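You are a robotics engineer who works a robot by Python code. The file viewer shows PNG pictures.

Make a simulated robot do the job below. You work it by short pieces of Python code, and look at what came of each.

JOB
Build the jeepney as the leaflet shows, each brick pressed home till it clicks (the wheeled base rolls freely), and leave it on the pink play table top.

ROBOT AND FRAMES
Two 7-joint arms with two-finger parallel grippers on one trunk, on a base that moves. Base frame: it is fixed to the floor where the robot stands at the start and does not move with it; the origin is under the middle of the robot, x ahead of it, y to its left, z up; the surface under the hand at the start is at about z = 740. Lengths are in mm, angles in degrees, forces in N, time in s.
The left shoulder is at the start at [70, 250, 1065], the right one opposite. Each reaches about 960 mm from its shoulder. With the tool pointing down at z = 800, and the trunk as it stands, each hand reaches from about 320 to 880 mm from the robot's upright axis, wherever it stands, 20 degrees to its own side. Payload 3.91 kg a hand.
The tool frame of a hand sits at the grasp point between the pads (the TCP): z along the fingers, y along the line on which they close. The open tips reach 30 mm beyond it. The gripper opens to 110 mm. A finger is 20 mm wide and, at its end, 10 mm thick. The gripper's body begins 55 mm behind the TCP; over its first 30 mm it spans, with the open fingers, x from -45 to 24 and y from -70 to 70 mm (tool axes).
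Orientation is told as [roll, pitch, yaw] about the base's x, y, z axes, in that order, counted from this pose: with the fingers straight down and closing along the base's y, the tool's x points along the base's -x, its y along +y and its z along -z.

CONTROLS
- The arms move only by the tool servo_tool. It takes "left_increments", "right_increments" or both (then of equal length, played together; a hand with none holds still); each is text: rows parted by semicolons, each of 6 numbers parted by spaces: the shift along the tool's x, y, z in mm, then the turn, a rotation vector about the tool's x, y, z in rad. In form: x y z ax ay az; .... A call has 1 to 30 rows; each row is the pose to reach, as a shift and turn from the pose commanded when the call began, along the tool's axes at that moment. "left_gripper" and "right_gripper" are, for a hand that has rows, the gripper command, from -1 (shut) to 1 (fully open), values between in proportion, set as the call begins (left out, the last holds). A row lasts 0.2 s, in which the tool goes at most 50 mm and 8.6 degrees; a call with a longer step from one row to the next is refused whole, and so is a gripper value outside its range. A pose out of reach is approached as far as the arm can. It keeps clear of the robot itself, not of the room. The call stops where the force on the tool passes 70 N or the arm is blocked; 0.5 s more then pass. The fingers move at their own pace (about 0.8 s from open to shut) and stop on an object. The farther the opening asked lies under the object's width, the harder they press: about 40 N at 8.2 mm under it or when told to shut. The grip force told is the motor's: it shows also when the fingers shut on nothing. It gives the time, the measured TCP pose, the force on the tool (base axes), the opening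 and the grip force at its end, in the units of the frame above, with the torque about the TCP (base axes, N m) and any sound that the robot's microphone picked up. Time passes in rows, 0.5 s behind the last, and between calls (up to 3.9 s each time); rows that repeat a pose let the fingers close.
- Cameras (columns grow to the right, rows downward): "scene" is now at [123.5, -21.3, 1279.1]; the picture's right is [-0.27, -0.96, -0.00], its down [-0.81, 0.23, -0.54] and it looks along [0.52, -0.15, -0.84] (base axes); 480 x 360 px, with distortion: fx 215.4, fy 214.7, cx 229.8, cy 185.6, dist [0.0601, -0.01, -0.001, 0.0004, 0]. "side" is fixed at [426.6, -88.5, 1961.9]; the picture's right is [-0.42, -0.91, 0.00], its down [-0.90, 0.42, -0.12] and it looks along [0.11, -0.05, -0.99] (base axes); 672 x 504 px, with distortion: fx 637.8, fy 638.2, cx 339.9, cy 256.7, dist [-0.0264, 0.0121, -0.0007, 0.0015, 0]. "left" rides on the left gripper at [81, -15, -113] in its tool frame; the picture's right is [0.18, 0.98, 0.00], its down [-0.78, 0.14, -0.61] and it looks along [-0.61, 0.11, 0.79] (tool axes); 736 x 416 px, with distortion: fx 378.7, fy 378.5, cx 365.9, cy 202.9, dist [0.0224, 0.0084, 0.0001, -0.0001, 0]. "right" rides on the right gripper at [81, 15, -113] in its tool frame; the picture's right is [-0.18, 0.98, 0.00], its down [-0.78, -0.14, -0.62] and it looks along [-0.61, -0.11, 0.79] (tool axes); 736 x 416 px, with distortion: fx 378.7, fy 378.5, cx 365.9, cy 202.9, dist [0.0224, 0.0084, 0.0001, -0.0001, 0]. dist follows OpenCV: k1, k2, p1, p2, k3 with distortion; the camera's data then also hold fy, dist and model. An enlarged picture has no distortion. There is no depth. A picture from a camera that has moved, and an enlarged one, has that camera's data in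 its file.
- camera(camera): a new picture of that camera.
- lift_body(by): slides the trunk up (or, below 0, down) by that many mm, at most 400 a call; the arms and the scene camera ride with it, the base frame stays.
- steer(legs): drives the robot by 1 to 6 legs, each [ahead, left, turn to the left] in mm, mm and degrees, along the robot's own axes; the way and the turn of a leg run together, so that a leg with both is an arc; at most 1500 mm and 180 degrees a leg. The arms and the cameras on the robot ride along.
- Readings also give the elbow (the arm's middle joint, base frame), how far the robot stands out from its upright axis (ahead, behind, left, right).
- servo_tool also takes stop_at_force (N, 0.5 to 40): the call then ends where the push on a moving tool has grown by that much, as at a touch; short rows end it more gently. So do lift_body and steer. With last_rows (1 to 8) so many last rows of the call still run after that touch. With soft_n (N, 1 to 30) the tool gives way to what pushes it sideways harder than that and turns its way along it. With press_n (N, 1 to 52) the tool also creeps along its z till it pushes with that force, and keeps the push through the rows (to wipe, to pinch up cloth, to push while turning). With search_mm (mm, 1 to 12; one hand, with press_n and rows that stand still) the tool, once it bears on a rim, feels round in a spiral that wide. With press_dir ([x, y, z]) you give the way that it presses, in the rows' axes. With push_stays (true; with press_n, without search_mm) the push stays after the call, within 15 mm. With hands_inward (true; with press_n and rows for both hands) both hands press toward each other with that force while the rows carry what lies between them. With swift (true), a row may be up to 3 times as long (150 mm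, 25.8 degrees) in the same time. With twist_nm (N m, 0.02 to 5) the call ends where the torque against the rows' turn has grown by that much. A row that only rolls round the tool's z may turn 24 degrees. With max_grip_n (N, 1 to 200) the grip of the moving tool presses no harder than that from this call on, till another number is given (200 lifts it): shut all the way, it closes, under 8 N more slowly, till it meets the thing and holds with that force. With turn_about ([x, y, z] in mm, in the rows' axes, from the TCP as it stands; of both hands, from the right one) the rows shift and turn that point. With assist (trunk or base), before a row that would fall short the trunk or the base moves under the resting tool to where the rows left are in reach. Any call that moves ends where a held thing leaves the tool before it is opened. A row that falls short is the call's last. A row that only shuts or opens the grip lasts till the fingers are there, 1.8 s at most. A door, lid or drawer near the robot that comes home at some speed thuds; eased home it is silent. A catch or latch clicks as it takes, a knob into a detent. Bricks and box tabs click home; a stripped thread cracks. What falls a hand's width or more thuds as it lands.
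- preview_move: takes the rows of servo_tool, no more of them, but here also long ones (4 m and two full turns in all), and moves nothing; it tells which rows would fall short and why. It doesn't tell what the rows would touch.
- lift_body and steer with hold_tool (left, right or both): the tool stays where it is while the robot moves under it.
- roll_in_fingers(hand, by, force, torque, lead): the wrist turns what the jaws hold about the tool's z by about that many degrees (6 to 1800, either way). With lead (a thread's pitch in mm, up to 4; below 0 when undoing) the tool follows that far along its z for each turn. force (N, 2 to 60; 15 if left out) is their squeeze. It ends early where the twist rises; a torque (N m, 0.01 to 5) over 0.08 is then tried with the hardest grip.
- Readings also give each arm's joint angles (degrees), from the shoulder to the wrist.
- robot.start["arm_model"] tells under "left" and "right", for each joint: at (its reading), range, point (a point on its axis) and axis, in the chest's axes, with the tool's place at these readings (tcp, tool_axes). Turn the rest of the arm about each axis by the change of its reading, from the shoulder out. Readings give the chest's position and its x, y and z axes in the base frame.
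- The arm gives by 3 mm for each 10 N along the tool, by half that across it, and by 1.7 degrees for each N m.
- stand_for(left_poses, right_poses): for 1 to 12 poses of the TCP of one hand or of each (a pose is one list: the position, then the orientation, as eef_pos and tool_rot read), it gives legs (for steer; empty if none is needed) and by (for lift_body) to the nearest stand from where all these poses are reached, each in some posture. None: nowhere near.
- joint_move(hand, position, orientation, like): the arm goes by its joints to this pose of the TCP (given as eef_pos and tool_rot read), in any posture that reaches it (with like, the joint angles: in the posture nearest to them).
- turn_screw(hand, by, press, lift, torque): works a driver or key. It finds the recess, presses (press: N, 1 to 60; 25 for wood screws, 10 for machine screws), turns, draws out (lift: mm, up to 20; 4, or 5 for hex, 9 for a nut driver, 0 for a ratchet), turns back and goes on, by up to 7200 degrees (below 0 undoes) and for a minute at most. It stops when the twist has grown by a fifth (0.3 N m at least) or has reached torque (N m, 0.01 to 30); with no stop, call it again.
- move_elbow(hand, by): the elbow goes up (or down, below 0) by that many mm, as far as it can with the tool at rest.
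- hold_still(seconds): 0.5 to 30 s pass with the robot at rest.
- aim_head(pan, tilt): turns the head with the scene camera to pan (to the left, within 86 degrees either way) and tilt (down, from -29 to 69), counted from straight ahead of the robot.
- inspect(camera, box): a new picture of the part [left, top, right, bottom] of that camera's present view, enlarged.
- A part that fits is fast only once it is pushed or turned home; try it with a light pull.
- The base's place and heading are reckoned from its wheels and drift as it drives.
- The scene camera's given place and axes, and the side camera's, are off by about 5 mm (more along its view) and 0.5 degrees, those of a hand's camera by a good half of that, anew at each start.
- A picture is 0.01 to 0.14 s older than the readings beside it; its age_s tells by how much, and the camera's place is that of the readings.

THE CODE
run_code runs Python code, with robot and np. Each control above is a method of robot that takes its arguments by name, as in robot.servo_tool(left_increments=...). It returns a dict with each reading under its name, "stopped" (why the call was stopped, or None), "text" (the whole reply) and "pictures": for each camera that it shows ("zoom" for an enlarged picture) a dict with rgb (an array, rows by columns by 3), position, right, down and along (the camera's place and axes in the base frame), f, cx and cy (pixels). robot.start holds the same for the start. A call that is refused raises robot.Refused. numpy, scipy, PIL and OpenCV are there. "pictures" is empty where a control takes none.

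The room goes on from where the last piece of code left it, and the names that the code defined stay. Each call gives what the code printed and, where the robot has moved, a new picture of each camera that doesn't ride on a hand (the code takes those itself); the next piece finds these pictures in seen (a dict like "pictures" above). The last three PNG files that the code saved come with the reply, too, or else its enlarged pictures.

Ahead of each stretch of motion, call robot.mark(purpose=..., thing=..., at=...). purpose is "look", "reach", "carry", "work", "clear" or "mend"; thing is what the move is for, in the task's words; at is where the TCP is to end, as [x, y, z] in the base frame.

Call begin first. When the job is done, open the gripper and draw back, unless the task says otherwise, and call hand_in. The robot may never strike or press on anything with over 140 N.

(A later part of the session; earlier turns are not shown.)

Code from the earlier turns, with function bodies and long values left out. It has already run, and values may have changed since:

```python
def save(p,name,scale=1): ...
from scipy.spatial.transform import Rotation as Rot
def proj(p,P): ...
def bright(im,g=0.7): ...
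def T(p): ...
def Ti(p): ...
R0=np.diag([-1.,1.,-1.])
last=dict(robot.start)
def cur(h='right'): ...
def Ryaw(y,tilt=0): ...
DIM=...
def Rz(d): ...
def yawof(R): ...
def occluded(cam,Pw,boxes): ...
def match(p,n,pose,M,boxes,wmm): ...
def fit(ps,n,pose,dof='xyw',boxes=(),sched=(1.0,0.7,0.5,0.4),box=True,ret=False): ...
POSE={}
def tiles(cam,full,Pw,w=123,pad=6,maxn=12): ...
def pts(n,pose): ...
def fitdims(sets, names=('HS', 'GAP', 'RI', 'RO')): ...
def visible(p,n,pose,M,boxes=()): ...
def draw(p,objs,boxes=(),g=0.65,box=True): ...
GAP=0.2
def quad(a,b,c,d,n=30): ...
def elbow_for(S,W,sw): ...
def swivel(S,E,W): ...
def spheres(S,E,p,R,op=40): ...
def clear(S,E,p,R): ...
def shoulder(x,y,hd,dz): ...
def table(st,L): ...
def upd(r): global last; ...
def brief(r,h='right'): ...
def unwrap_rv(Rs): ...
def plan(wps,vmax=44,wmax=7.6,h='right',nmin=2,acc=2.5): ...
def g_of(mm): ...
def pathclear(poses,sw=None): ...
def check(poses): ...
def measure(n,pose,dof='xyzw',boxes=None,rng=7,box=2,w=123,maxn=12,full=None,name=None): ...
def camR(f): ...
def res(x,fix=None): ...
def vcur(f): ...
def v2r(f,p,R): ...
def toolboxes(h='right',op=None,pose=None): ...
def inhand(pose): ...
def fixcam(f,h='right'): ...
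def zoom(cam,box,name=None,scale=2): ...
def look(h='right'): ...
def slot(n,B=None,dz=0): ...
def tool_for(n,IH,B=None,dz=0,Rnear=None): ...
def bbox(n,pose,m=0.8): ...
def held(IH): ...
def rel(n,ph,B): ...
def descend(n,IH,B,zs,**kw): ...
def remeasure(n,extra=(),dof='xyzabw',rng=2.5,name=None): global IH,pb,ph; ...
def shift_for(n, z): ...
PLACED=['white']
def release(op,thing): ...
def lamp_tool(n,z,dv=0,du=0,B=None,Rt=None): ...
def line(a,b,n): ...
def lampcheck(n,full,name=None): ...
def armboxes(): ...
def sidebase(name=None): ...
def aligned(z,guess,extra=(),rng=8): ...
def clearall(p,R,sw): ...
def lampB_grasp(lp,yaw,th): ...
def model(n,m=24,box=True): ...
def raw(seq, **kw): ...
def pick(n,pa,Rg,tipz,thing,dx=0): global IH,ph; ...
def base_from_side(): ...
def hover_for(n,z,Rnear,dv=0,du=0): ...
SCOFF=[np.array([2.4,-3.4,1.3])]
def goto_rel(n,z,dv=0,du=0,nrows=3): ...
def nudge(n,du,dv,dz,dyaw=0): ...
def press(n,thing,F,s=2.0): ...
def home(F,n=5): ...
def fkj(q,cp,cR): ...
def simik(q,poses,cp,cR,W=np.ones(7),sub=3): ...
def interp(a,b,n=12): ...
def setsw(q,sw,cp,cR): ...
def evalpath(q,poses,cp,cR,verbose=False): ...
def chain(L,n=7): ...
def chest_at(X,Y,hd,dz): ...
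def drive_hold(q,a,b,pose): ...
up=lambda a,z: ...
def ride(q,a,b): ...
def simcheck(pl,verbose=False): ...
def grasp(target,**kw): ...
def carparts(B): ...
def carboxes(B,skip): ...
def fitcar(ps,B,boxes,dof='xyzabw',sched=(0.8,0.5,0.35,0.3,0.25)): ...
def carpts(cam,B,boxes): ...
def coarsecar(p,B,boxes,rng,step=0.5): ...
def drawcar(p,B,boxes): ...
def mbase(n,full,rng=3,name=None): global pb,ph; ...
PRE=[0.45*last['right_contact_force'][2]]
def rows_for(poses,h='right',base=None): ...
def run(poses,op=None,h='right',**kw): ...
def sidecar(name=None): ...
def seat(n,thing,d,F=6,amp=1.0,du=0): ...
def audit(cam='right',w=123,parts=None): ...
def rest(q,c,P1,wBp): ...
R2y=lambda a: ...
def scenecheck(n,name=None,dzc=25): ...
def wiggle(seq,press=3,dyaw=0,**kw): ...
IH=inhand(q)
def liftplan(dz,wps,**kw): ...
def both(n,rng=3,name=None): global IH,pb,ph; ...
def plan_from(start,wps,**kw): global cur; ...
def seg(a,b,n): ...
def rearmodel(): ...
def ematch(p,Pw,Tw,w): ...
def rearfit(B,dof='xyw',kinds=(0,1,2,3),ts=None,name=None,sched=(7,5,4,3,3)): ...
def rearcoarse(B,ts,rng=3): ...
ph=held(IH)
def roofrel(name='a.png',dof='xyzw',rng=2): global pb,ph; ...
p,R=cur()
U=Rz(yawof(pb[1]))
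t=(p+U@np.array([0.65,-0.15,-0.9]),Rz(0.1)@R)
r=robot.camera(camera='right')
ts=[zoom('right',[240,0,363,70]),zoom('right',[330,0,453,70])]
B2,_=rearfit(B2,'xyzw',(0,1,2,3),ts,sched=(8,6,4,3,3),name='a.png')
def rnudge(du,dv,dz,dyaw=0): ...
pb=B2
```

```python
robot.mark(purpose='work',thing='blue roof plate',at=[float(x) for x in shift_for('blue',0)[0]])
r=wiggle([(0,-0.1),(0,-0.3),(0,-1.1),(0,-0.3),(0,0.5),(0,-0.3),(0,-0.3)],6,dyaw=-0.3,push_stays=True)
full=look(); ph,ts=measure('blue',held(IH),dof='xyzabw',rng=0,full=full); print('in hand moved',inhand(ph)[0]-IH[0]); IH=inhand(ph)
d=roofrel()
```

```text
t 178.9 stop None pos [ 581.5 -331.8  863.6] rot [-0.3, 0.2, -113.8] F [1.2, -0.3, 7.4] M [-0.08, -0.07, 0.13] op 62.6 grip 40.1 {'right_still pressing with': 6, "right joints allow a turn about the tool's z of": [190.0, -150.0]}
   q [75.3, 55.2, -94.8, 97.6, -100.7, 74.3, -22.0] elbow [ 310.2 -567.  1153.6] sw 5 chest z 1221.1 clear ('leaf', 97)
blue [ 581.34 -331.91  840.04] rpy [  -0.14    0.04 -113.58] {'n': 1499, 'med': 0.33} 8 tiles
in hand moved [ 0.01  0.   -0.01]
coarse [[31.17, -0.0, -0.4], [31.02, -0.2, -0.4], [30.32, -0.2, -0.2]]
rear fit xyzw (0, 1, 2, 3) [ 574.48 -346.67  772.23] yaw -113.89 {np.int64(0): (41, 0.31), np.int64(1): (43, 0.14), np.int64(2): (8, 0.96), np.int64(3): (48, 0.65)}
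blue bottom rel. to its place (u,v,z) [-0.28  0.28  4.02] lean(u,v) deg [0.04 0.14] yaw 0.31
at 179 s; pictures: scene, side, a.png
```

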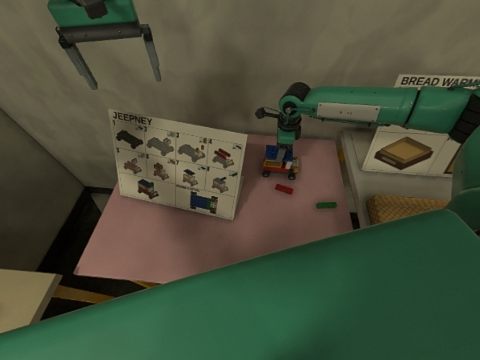

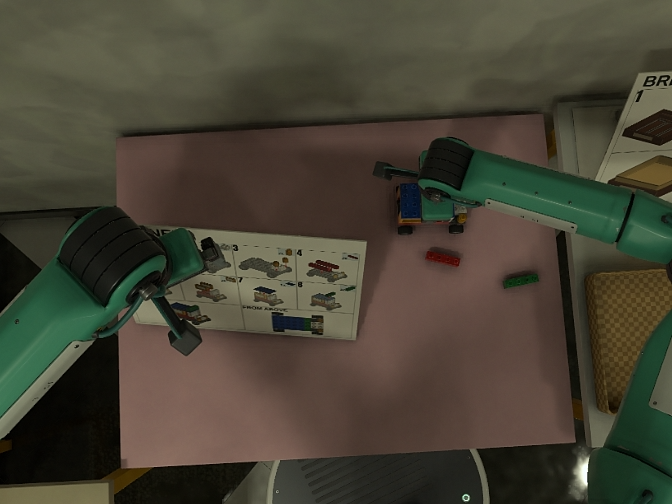

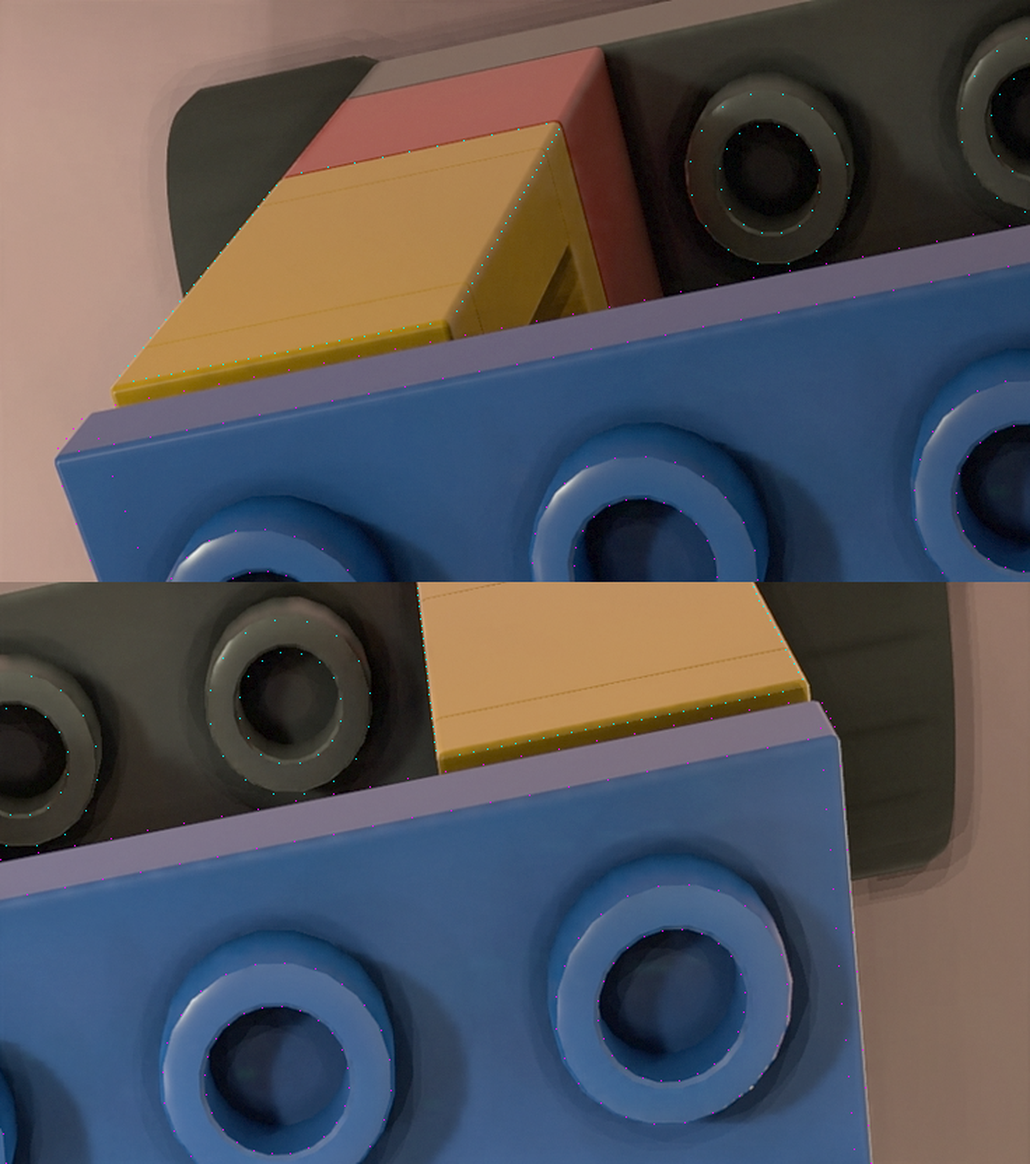

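```python
def edgeoff(ts,pose,a,b,n=14,w=7):
    P,Tn=seg(a,b,n); out=[]
    for p in ts:
        Pw=P@pose[1].T+pose[0]; i,uv,nr,wt=ematch(p,Pw,Tn@pose[1].T,w)
        for k,j in enumerate(i):
            out.append((p,P[j],uv[k]))
    return out
def lineimg(ts,pose,a,b,n=14,w=7):
    # plane through the camera holding the measured edge; returns unit rays in the pose's frame
    o=edgeoff(ts,pose,a,b,n,w); rays=[]
    for p,P,uv in o:
        d=np.array(p['right'])*(uv[0]-p['cx'])/p['f']+np.array(p['down'])*(uv[1]-p['cy'])/p['f']+np.array(p['along']); rays.append(pose[1].T@d)
    return np.array(rays),pose[1].T@(np.array(ts[0]['position'])-pose[0])
def vcross(ts,pose,x,y,z0,z1,w=7):
    rays,c=lineimg(ts,pose,(x,y,z0),(x,y,z1),14,w); t=(x-c[0])/rays[:,0]; ys=c[1]+t*rays[:,1]; return np.median(ys)-y,np.std(ys),len(ys)
ts=[zoom('right',[240,0,363,70]),zoom('right',[330,0,453,70])]
Rp=ph[1] if (ph[1][:,0]@pb[1][:,0])>0 else ph[1]@Rz(180); PH=(ph[0],Rp); h=32-GAP
print('plate corners',vcross(ts,PH,-48+GAP,-h,-5.6,-0.8,9),vcross(ts,PH,-48+GAP,h,-5.6,-0.8,9))
print('window corners',vcross(ts,pb,-64+GAP,-h,42,56),vcross(ts,pb,-64+GAP,h,42,56))
z=zoom('right',[244,30,284,62]); z2=zoom('right',[405,2,445,34])
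save(np.hstack([bright(z),bright(z2)]),'a.png',1.2)
scenecheck('blue','b.png',35)
```

```text
plate corners (np.float64(0.2703414085692373), np.float64(0.008199712518403833), 10) (np.float64(-0.06107849303112545), np.float64(0.0035227953002665525), 12)
window corners (np.float64(0.14014494561172341), np.float64(0.10704145096224144), 14) (np.float64(0.15484074323671493), np.float64(0.004011968194524952), 14)
scene cam minus hand cam (u,v) [-0.19 -1.02] {'n': 529, 'med': 0.35} car {'n': 287, 'med': 0.25} [ 2.97 -3.25  1.05] [-0.47  0.41  0.05]
at 179 s; pictures: a.png, b.png
```

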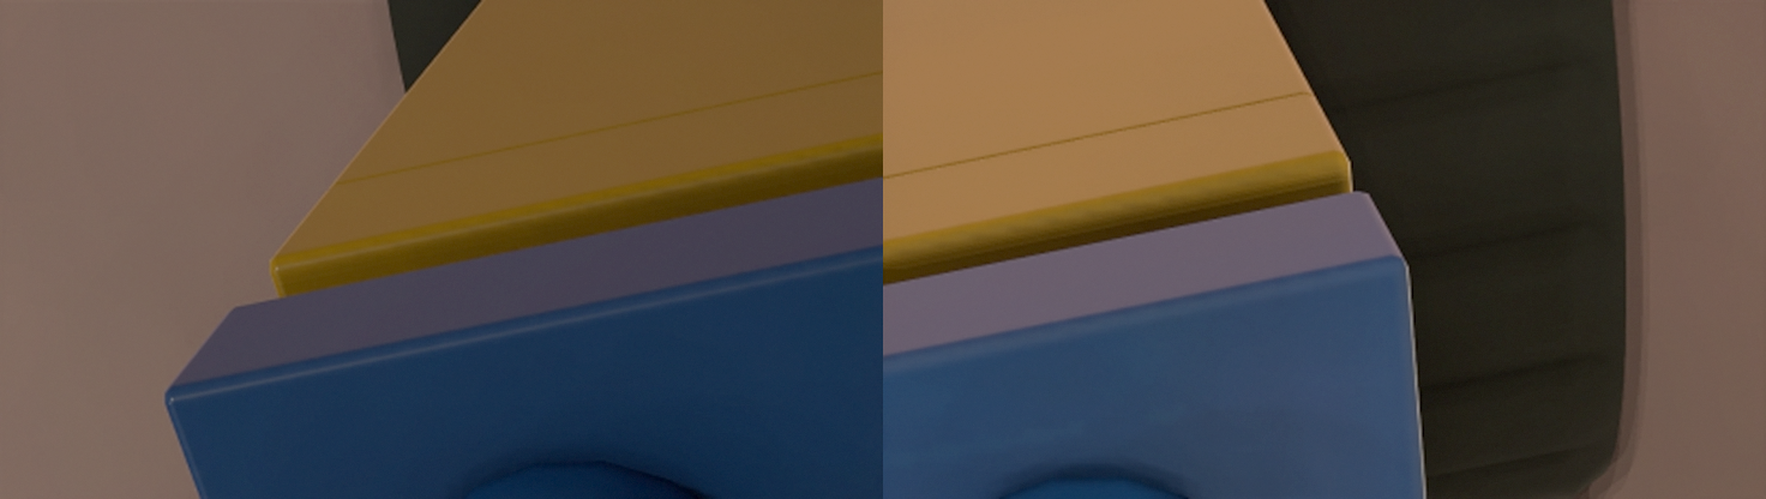

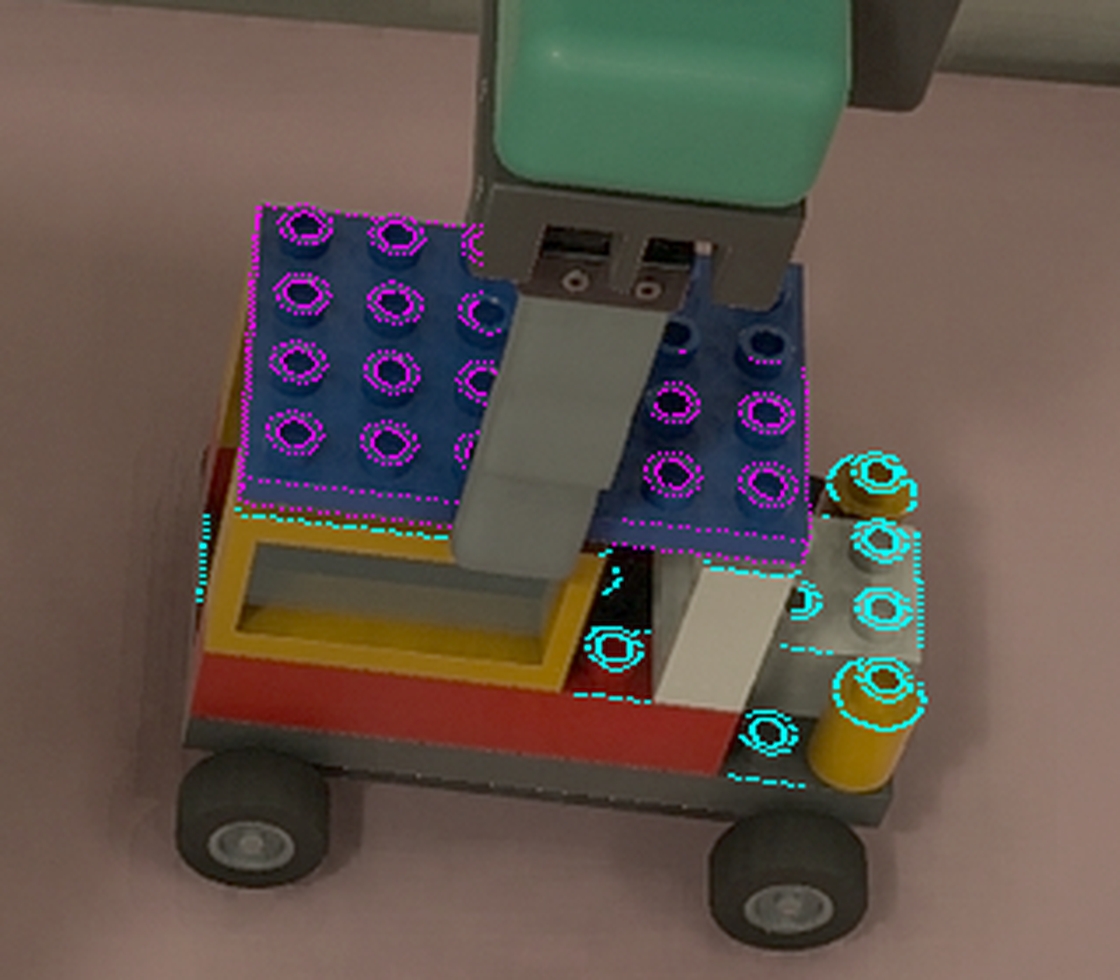

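```python
robot.mark(purpose='work',thing='blue roof plate',at=[float(x) for x in shift_for('blue',0)[0]])
r=home(48,6)
full=look(); ph,ts=measure('blue',held(IH),dof='xyzabw',rng=3,full=full); print('in hand moved',inhand(ph)[0]-IH[0],Rot.from_matrix(inhand(ph)[1]@IH[1].T).as_rotvec(degrees=True)); IH=inhand(ph)
z=zoom('right',[240,0,450,70]); save(bright(z),'a.png',1.5)
f=robot.camera(camera='scene')['pictures']['scene']; c=proj(f,pb[0]+SCOFF[0]+[0,0,35])[0]
zz=zoom('scene',[c[0]-40,c[1]-30,c[0]+40,c[1]+30]); save(bright(zz)[40:320,80:400],'b.png',3.5)
```

```text
t 180.3 stop None pos [ 582.6 -328.5  858.9] rot [0.0, 0.6, -113.8] F [-5.2, 2.7, 49.0] M [-0.02, 0.19, 0.11] op 62.6 grip 39.9 {'left_mean force': [0.04, -0.13, -0.04], 'right_mean force': [-1.56, 0.79, 30.86], "right joints allow a turn about the tool's z of": [190.0, -150.0], 'heard': 'click'}
   q [74.4, 54.5, -94.6, 96.4, -100.9, 73.3, -22.5] elbow [ 312.9 -562.8 1156.4] sw 6 chest z 1223.4 clear ('leaf', 96)
blue [ 582.62 -328.49  835.67] rpy [   0.1    -0.3  -113.62] {'n': 1461, 'med': 0.33} 8 tiles
in hand moved [ 0.02 -0.01 -0.32] [ 0.05 -0.74  0.03]
at 180 s; pictures: scene, side, a.png, b.png
```

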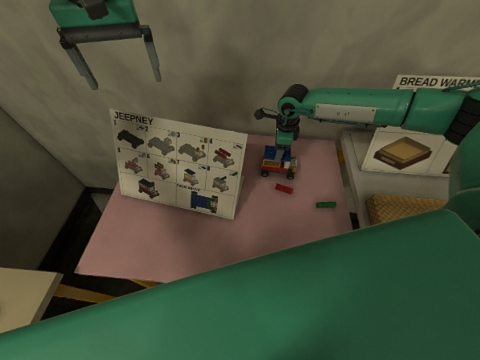

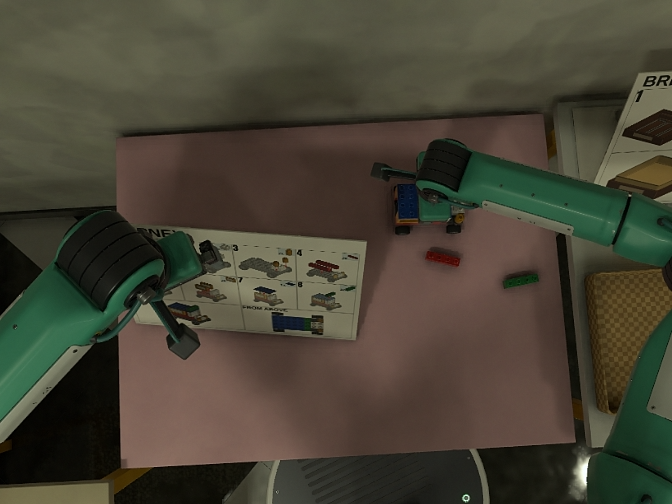

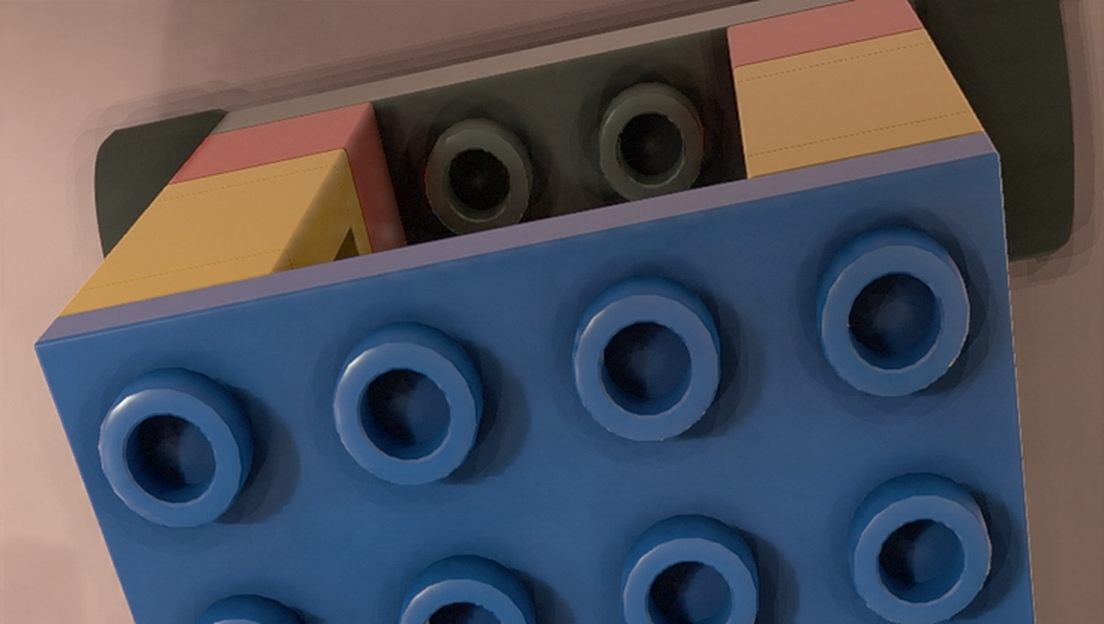

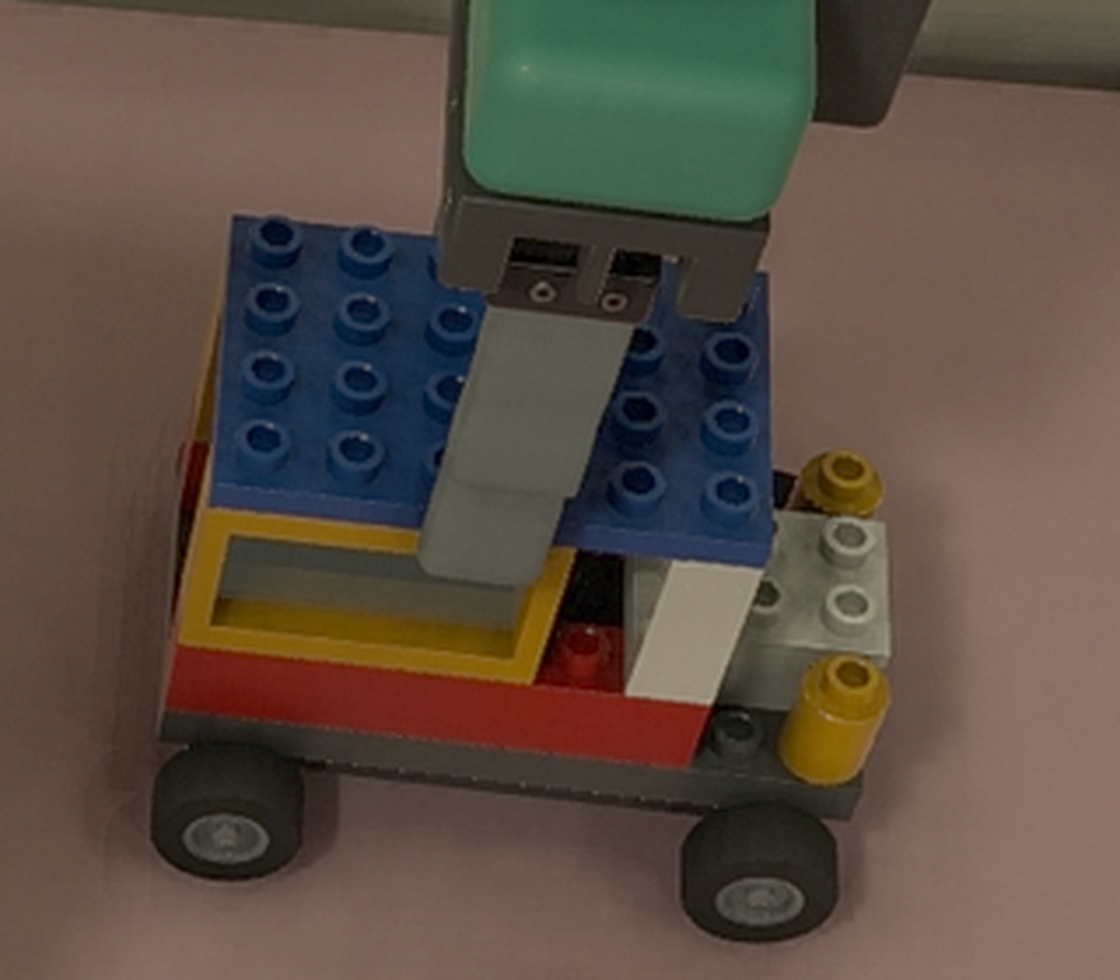

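```python
PLACED.append('blue')
p,R=cur(); Rg=Ryaw(-103.9); pg=POSE['green'][0]
hv=(pg+np.array([0,0,30+7.5-19.2+34]),Rg)
wps=[(p+[0,0,27],R),(Ti([606,-172,884]),Ryaw(-109)),(hv[0]+Ti([8,10,18]),Rg),hv]
pl=plan(wps); simcheck(pl,True)
```

```text
[662.93 -88.65 871.39] elbow [ 497.52 -407.52 1159.24] sw 5 ('leaf', 93) [  75.   55.  -94.   97. -100.   75.  -22.]
[ 655.01 -100.96  885.72] elbow [ 489.9  -421.6  1166.73] sw 5 ('leaf', 88) [  76.   57.  -94.  100. -100.   76.  -23.]
[ 632.03 -135.67  885.09] elbow [ 467.31 -453.6  1172.54] sw 6 ('leaf', 86) [  76.   63.  -95.  105. -101.   75.  -25.]
[ 607.89 -169.58  884.11] elbow [ 441.34 -483.54 1179.08] sw 8 ('leaf', 98) [  75.   69.  -95.  110. -102.   74.  -27.]
[ 581.41 -200.79  877.26] elbow [ 413.66 -509.58 1184.84] sw 10 ('leaf', 121) [  74.   74.  -96.  115. -103.   72.  -30.]
[ 555.2  -229.    861.57] elbow [ 387.97 -529.65 1189.28] sw 13 ('basket', 125) [  72.   79.  -98.  118. -106.   69.  -32.]
[ 531.02 -254.95  839.85] elbow [ 366.42 -544.05 1193.08] sw 16 ('basket', 91) [  69.   82. -100.  120. -109.   65.  -34.]
[ 517.11 -271.26  820.34] elbow [ 356.46 -550.   1194.22] sw 19 ('basket', 68) [  67.   84. -102.  120. -111.   61.  -35.]
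[ 513.04 -276.43  809.72] elbow [ 355.51 -550.45 1193.16] sw 21 ('basket', 60) [  66.   84. -103.  119. -112.   60.  -34.]
9 rows; sim (('basket', 60), 24, 21) [  66.   84. -103.  119. -112.   60.  -34.] every row is in reach
at 180 s; pictures: scene, side
```

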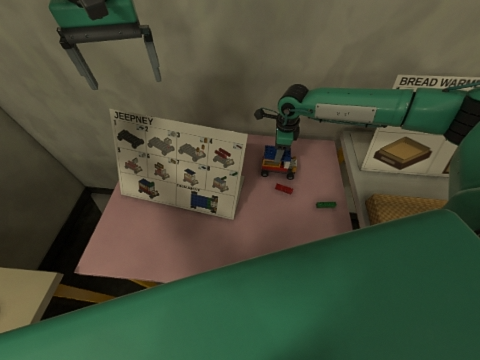

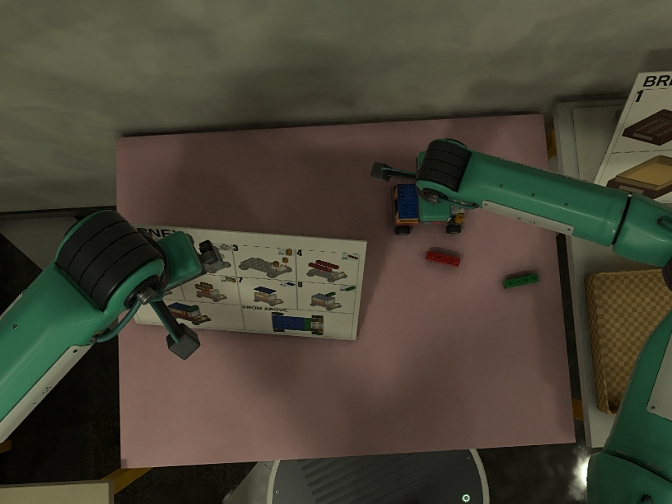

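```python
PRE[0]=0.42*49; p0=cur()[0]
release(80,'blue roof plate'); print(cur()[0]-p0, last['right_tool_rot'], last['time_s'])
```

```text
op 79.8 F [0.5, -0.3, -0.4] None
[ 2.3 -0.8 -0.4] [-0.1, 0.9, -113.7] 182.3
at 182 s; pictures: scene, side
```

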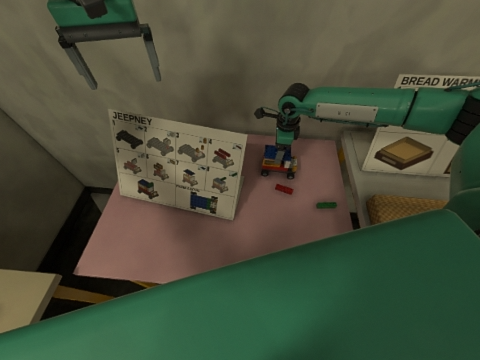

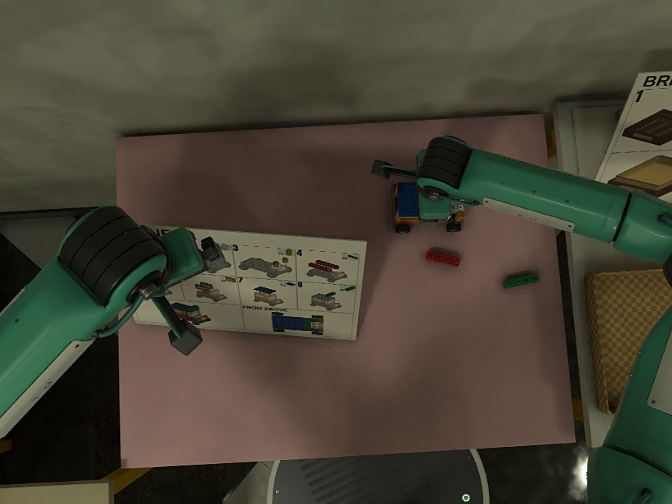

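```python
p,R=cur()
wps=[(p+[0,0,32],R),(Ti([606,-172,888]),Ryaw(-109)),(hv[0]+Ti([8,10,18]),Rg),hv]
pl=plan(wps); print(np.array([T(x[0]) for x in pl]).round(0))
robot.mark(purpose='reach',thing='green brick',at=[float(x) for x in hv[0]])
r=run(pl)
pa,ts=measure('green',POSE['green'],dof='xyzw',rng=7,name='b.png'); save(bright(look()),'a.png')
z=sidecar('c.png')
```

```text
[[ 665.  -89.  871.]
 [ 659.  -97.  890.]
 [ 635. -133.  890.]
 [ 610. -167.  888.]
 [ 583. -199.  881.]
 [ 556. -228.  864.]
 [ 531. -254.  841.]
 [ 517. -271.  821.]
 [ 513. -276.  810.]]
t 184.5 stop None pos [ 369.1 -447.1  810.8] rot [-0.3, -0.4, -104.3] F [0.0, 0.7, 0.4] M [-0.01, 0.02, -0.03] op 79.8 grip 0.0 {"right joints allow a turn about the tool's z of": [200.0, -140.0]}
   q [62.6, 85.0, -99.9, 121.0, -113.7, 60.7, -33.1] elbow [ 124.4 -644.  1193.9] sw 21 chest z 1221.2 clear ('basket', 60)
   miss [-4.59  0.09  1.08] rot [-0.31  0.39 -0.4 ]
green [ 376.46 -444.08  758.74] rpy [   0.     0.  -103.7] {'n': 338, 'med': 0.38} 3 tiles
side: car moved (u,v) [-5.3   3.43] yaw 0.14 total [15.42 13.03] {'n': 1362, 'med': 0.19}
at 185 s; pictures: scene, side, b.png, a.png, c.png
```

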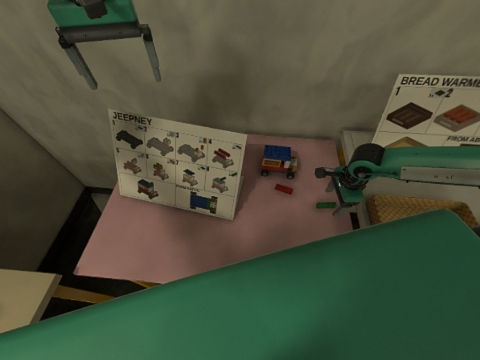

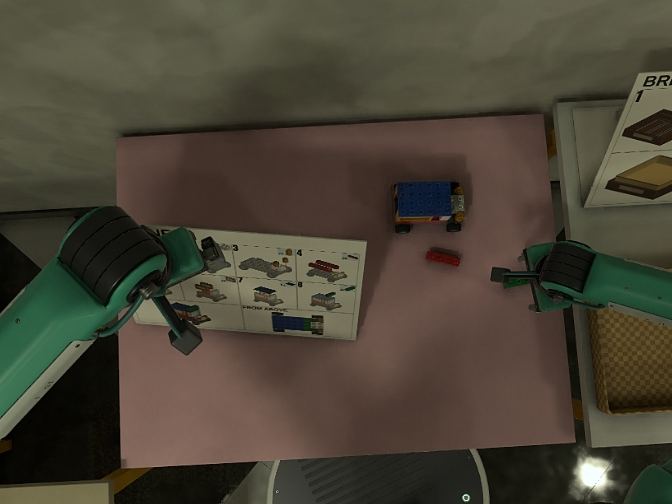

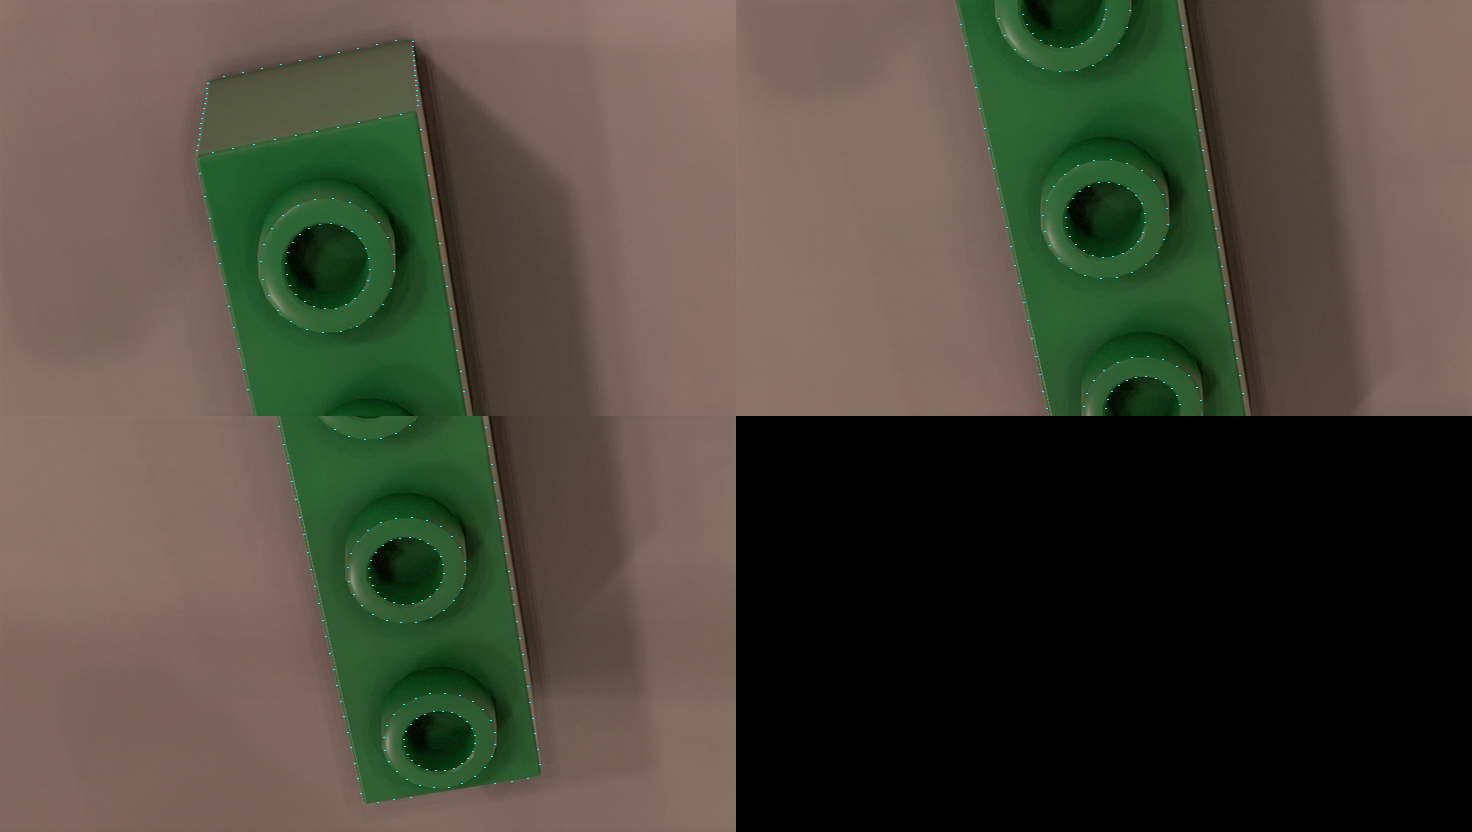

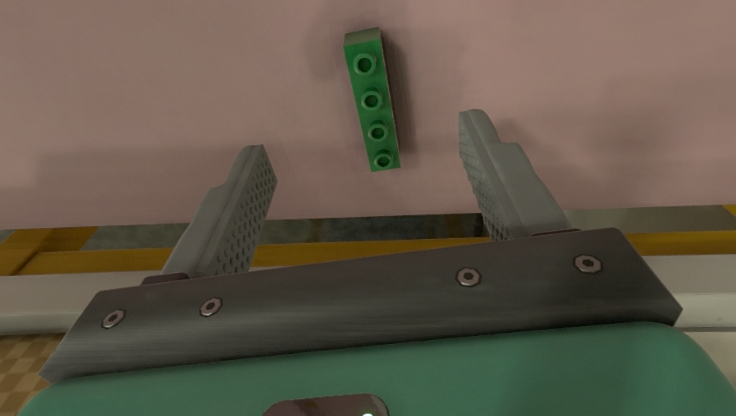

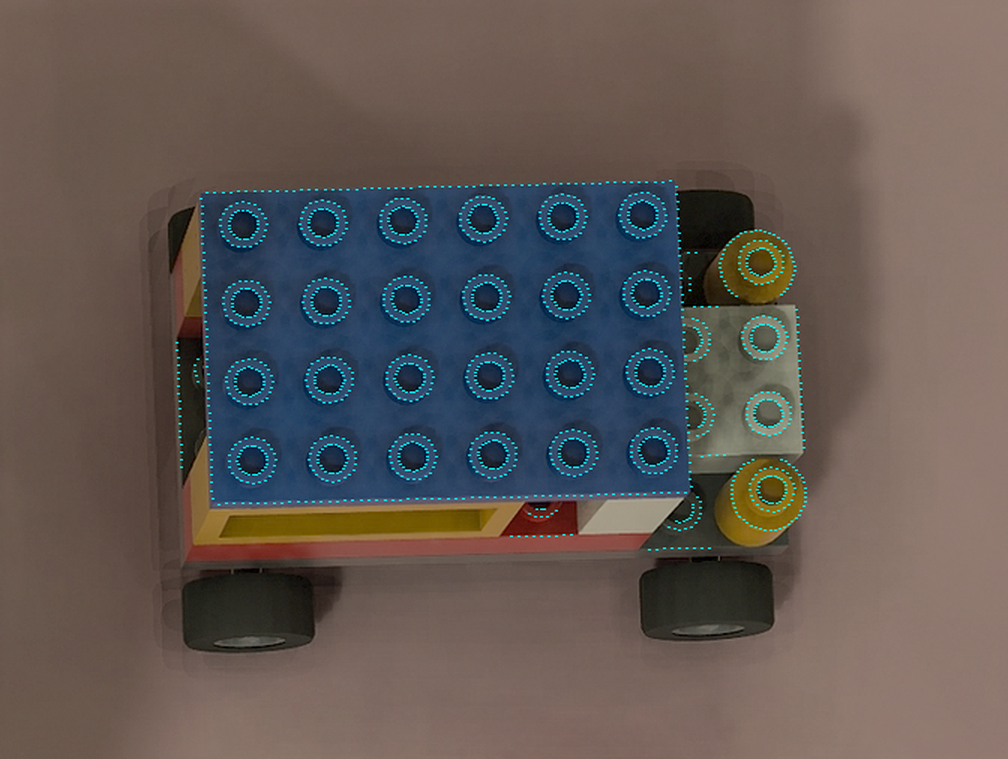

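```python
z=zoom('scene',[180,160,250,212]); save(bright(z),'a.png',2.2)
z=zoom('side',[245,270,355,345]); save(bright(z),'b.png',1.6)
z=zoom('scene',[120,165,180,210]); save(bright(z),'c.png',2.2)
```

```text
at 185 s; pictures: a.png, b.png, c.png
```

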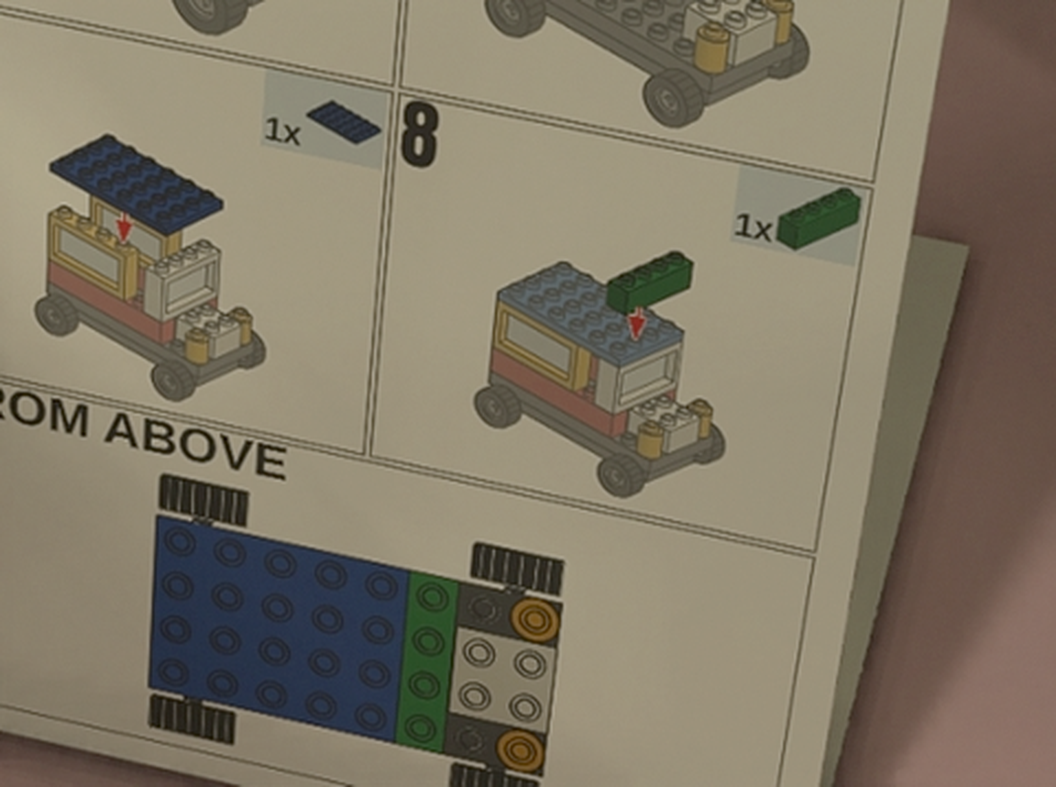

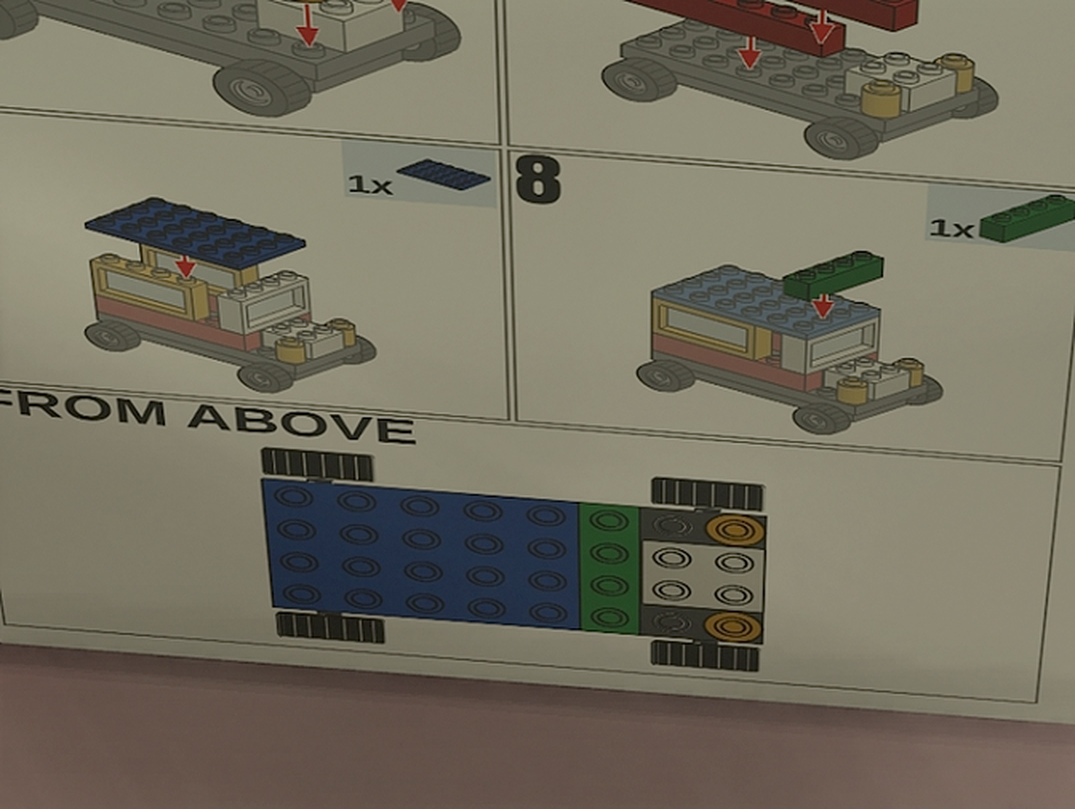

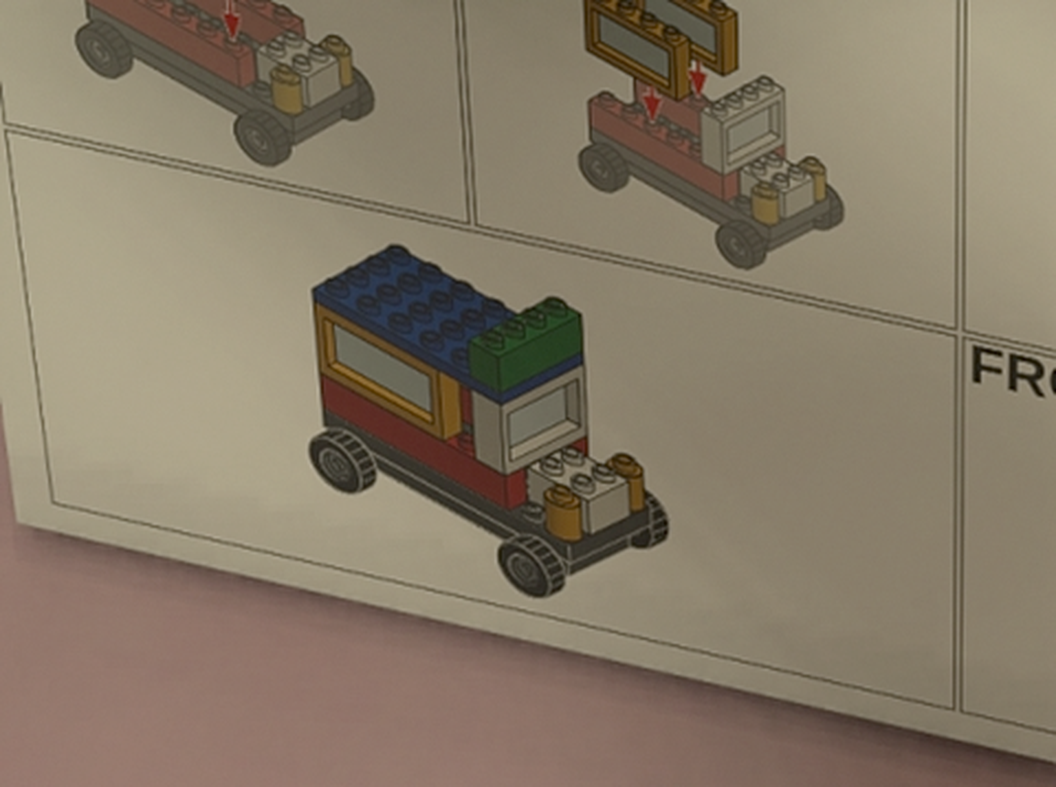

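```python
n='green'; Rg=Ryaw(yawof(pa[1])); tg=(pa[0]+[0,0,30+7.5-DIM[n][2]],Rg)
robot.mark(purpose='reach',thing='green brick',at=[float(x) for x in tg[0]])
r=grasp(tg,op=40); full=look(); save(bright(full),'a.png')
ph,ts=measure(n,pa,dof='xyzabw',rng=3,full=full,name='b.png'); IH=inhand(ph)
print('in hand',IH[0],Rot.from_matrix(R0@IH[1]).as_euler('xyz',degrees=True),'tips above bottom %.1f'%(IH[0][2]+DIM[n][2]-30))
POSE['base']=base_from_side(); print('car',POSE['base'][0],yawof(POSE['base'][1]))
h1=hover_for(n,30,Ryaw(-23.5)); h2=hover_for(n,8.5,Ryaw(-23.5)); print(T(h1[0]),T(h2[0]),Rot.from_matrix(h1[1]@R0.T).as_euler('xyz',degrees=True))
p,R=cur()
wps=[(p+[0,0,25],R),(Ti([565,-228,865]),Ryaw(-75)),(h1[0]+Ti([-35,-35,4]),Ryaw(-35)),h1]
pl=plan(wps); simcheck(pl+line(h1,h2,4),True)
```

```text
t 185.9 stop None pos [ 376.8 -445.7  776.9] rot [-0.1, -0.5, -103.8] F [0.1, 0.3, -0.2] M [-0.03, 0.01, 0.04] op 39.6 grip 0.1 {"right joints allow a turn about the tool's z of": [200.0, -140.0]}
   q [59.8, 81.3, -100.9, 116.8, -116.1, 57.1, -32.3] elbow [ 138.5 -641.4 1180.2] sw 22 chest z 1221.2 clear ('nbtab', 48)
   miss [ 0.34 -1.62 -0.14] rot [-0.46  0.22 -0.1 ]
t 186.7 stop None pos [ 377.  -445.3  776.7] rot [-0.1, -0.5, -103.8] F [0.3, 0.1, -0.5] M [-0.03, -0.01, 0.0] op 14.4 grip 39.7 {'left_mean force': [-0.33, 0.01, 0.1], 'right_mean force': [0.21, 0.05, -0.03], "right joints allow a turn about the tool's z of": [200.0, -140.0]}
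   q [59.8, 81.2, -100.9, 116.8, -116.0, 57.1, -32.3] elbow [ 142.2 -642.3 1176.7] sw 22 chest z 1221.2 clear ('nbtab', 48)
green [ 377.19 -444.37  759.22] rpy [   0.59   -0.26 -104.11] {'n': 262, 'med': 0.4} 3 tiles
in hand [ 1.11 -0.   17.47] [ 0.68  0.24 -0.31] tips above bottom 6.7
car [ 577.97 -344.81  772.  ] -113.60196597536785
[ 664.97 -129.32  902.48] [ 664.97 -129.32  880.98] [ -0.68  -0.23 -23.29]
[ 515.41 -273.45  789.18] elbow [ 368.41 -545.78 1180.68] sw 21 ('nbtab', 57) [  61.   82. -100.  118. -115.   59.  -33.]
[ 518.09 -271.03  817.72] elbow [ 360.48 -551.28 1189.51] sw 19 ('basket', 67) [  63.   84.  -99.  120. -112.   62.  -35.]
[ 530.56 -259.71  837.46] elbow [ 365.89 -548.21 1190.02] sw 16 ('basket', 79) [  65.   83.  -97.  120. -110.   65.  -43.]
[ 542.98 -248.39  848.55] elbow [ 375.   -542.52 1187.96] sw 14 ('basket', 90) [  67.   82.  -96.  120. -108.   67.  -50.]
[ 555.31 -237.05  857.6 ] elbow [ 385.14 -535.77 1185.64] sw 12 ('basket', 100) [  68.   80.  -95.  118. -107.   69.  -58.]
[ 567.41 -225.72  867.11] elbow [ 395.43 -528.48 1183.84] sw 11 ('basket', 114) [  70.   78.  -94.  117. -105.   71.  -65.]
[ 578.43 -215.17  877.6 ] elbow [ 404.82 -521.5  1183.03] sw 9 ('nbtab', 129) [  71.   77.  -94.  116. -104.   73.  -72.]
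[ 588.73 -205.15  887.64] elbow [ 413.8  -514.44 1182.68] sw 8 ('nbtab', 140) [  73.   75.  -93.  115. -103.   74.  -79.]
[ 599.21 -194.81  896.34] elbow [ 423.31 -506.51 1182.26] sw 7 ('leaf', 146) [  74.   73.  -93.  114. -102.   76.  -86.]
[ 610.78 -183.34  902.82] elbow [ 434.12 -496.79 1181.33] sw 6 ('leaf', 142) [  75.   71.  -92.  112. -101.   77.  -93.]
[ 624.34 -169.89  906.2 ] elbow [ 446.83 -484.29 1179.49] sw 5 ('leaf', 136) [  76.   69.  -92.  109. -100.   78. -101.]
[ 641.94 -152.4   905.84] elbow [ 463.11 -466.34 1176.15] sw 5 ('leaf', 124) [  77.   65.  -92.  106. -100.   78. -108.]
[ 657.86 -136.44  903.77] elbow [ 477.28 -448.67 1172.91] sw 4 ('leaf', 117) [  77.   62.  -92.  102.  -99.   79. -113.]
[ 664.97 -129.32  902.48] elbow [ 483.26 -440.54 1171.46] sw 4 ('leaf', 114) [  77.   61.  -92.  101.  -99.   79. -115.]
[ 664.97 -129.32  899.33] elbow [ 483.42 -440.1  1170.37] sw 4 ('leaf', 113) [  77.   60.  -92.  101. -100.   78. -115.]
[ 664.97 -129.32  891.73] elbow [ 483.8  -439.01 1167.72] sw 5 ('leaf', 113) [  76.   60.  -93.  100. -100.   78. -115.]
[ 664.97 -129.32  884.13] elbow [ 484.21 -437.84 1165.04] sw 5 ('leaf', 114) [  76.   60.  -93.  100. -100.   77. -115.]
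[ 664.97 -129.32  880.98] elbow [ 484.38 -437.34 1163.92] sw 5 ('leaf', 114) [  75.   60.  -93.  100. -101.   77. -115.]
18 rows; sim (('nbtab', 57), 24, 5) [  75.   60.  -93.  100. -101.   77. -115.] every row is in reach
at 187 s; pictures: scene, side, a.png, b.png
```

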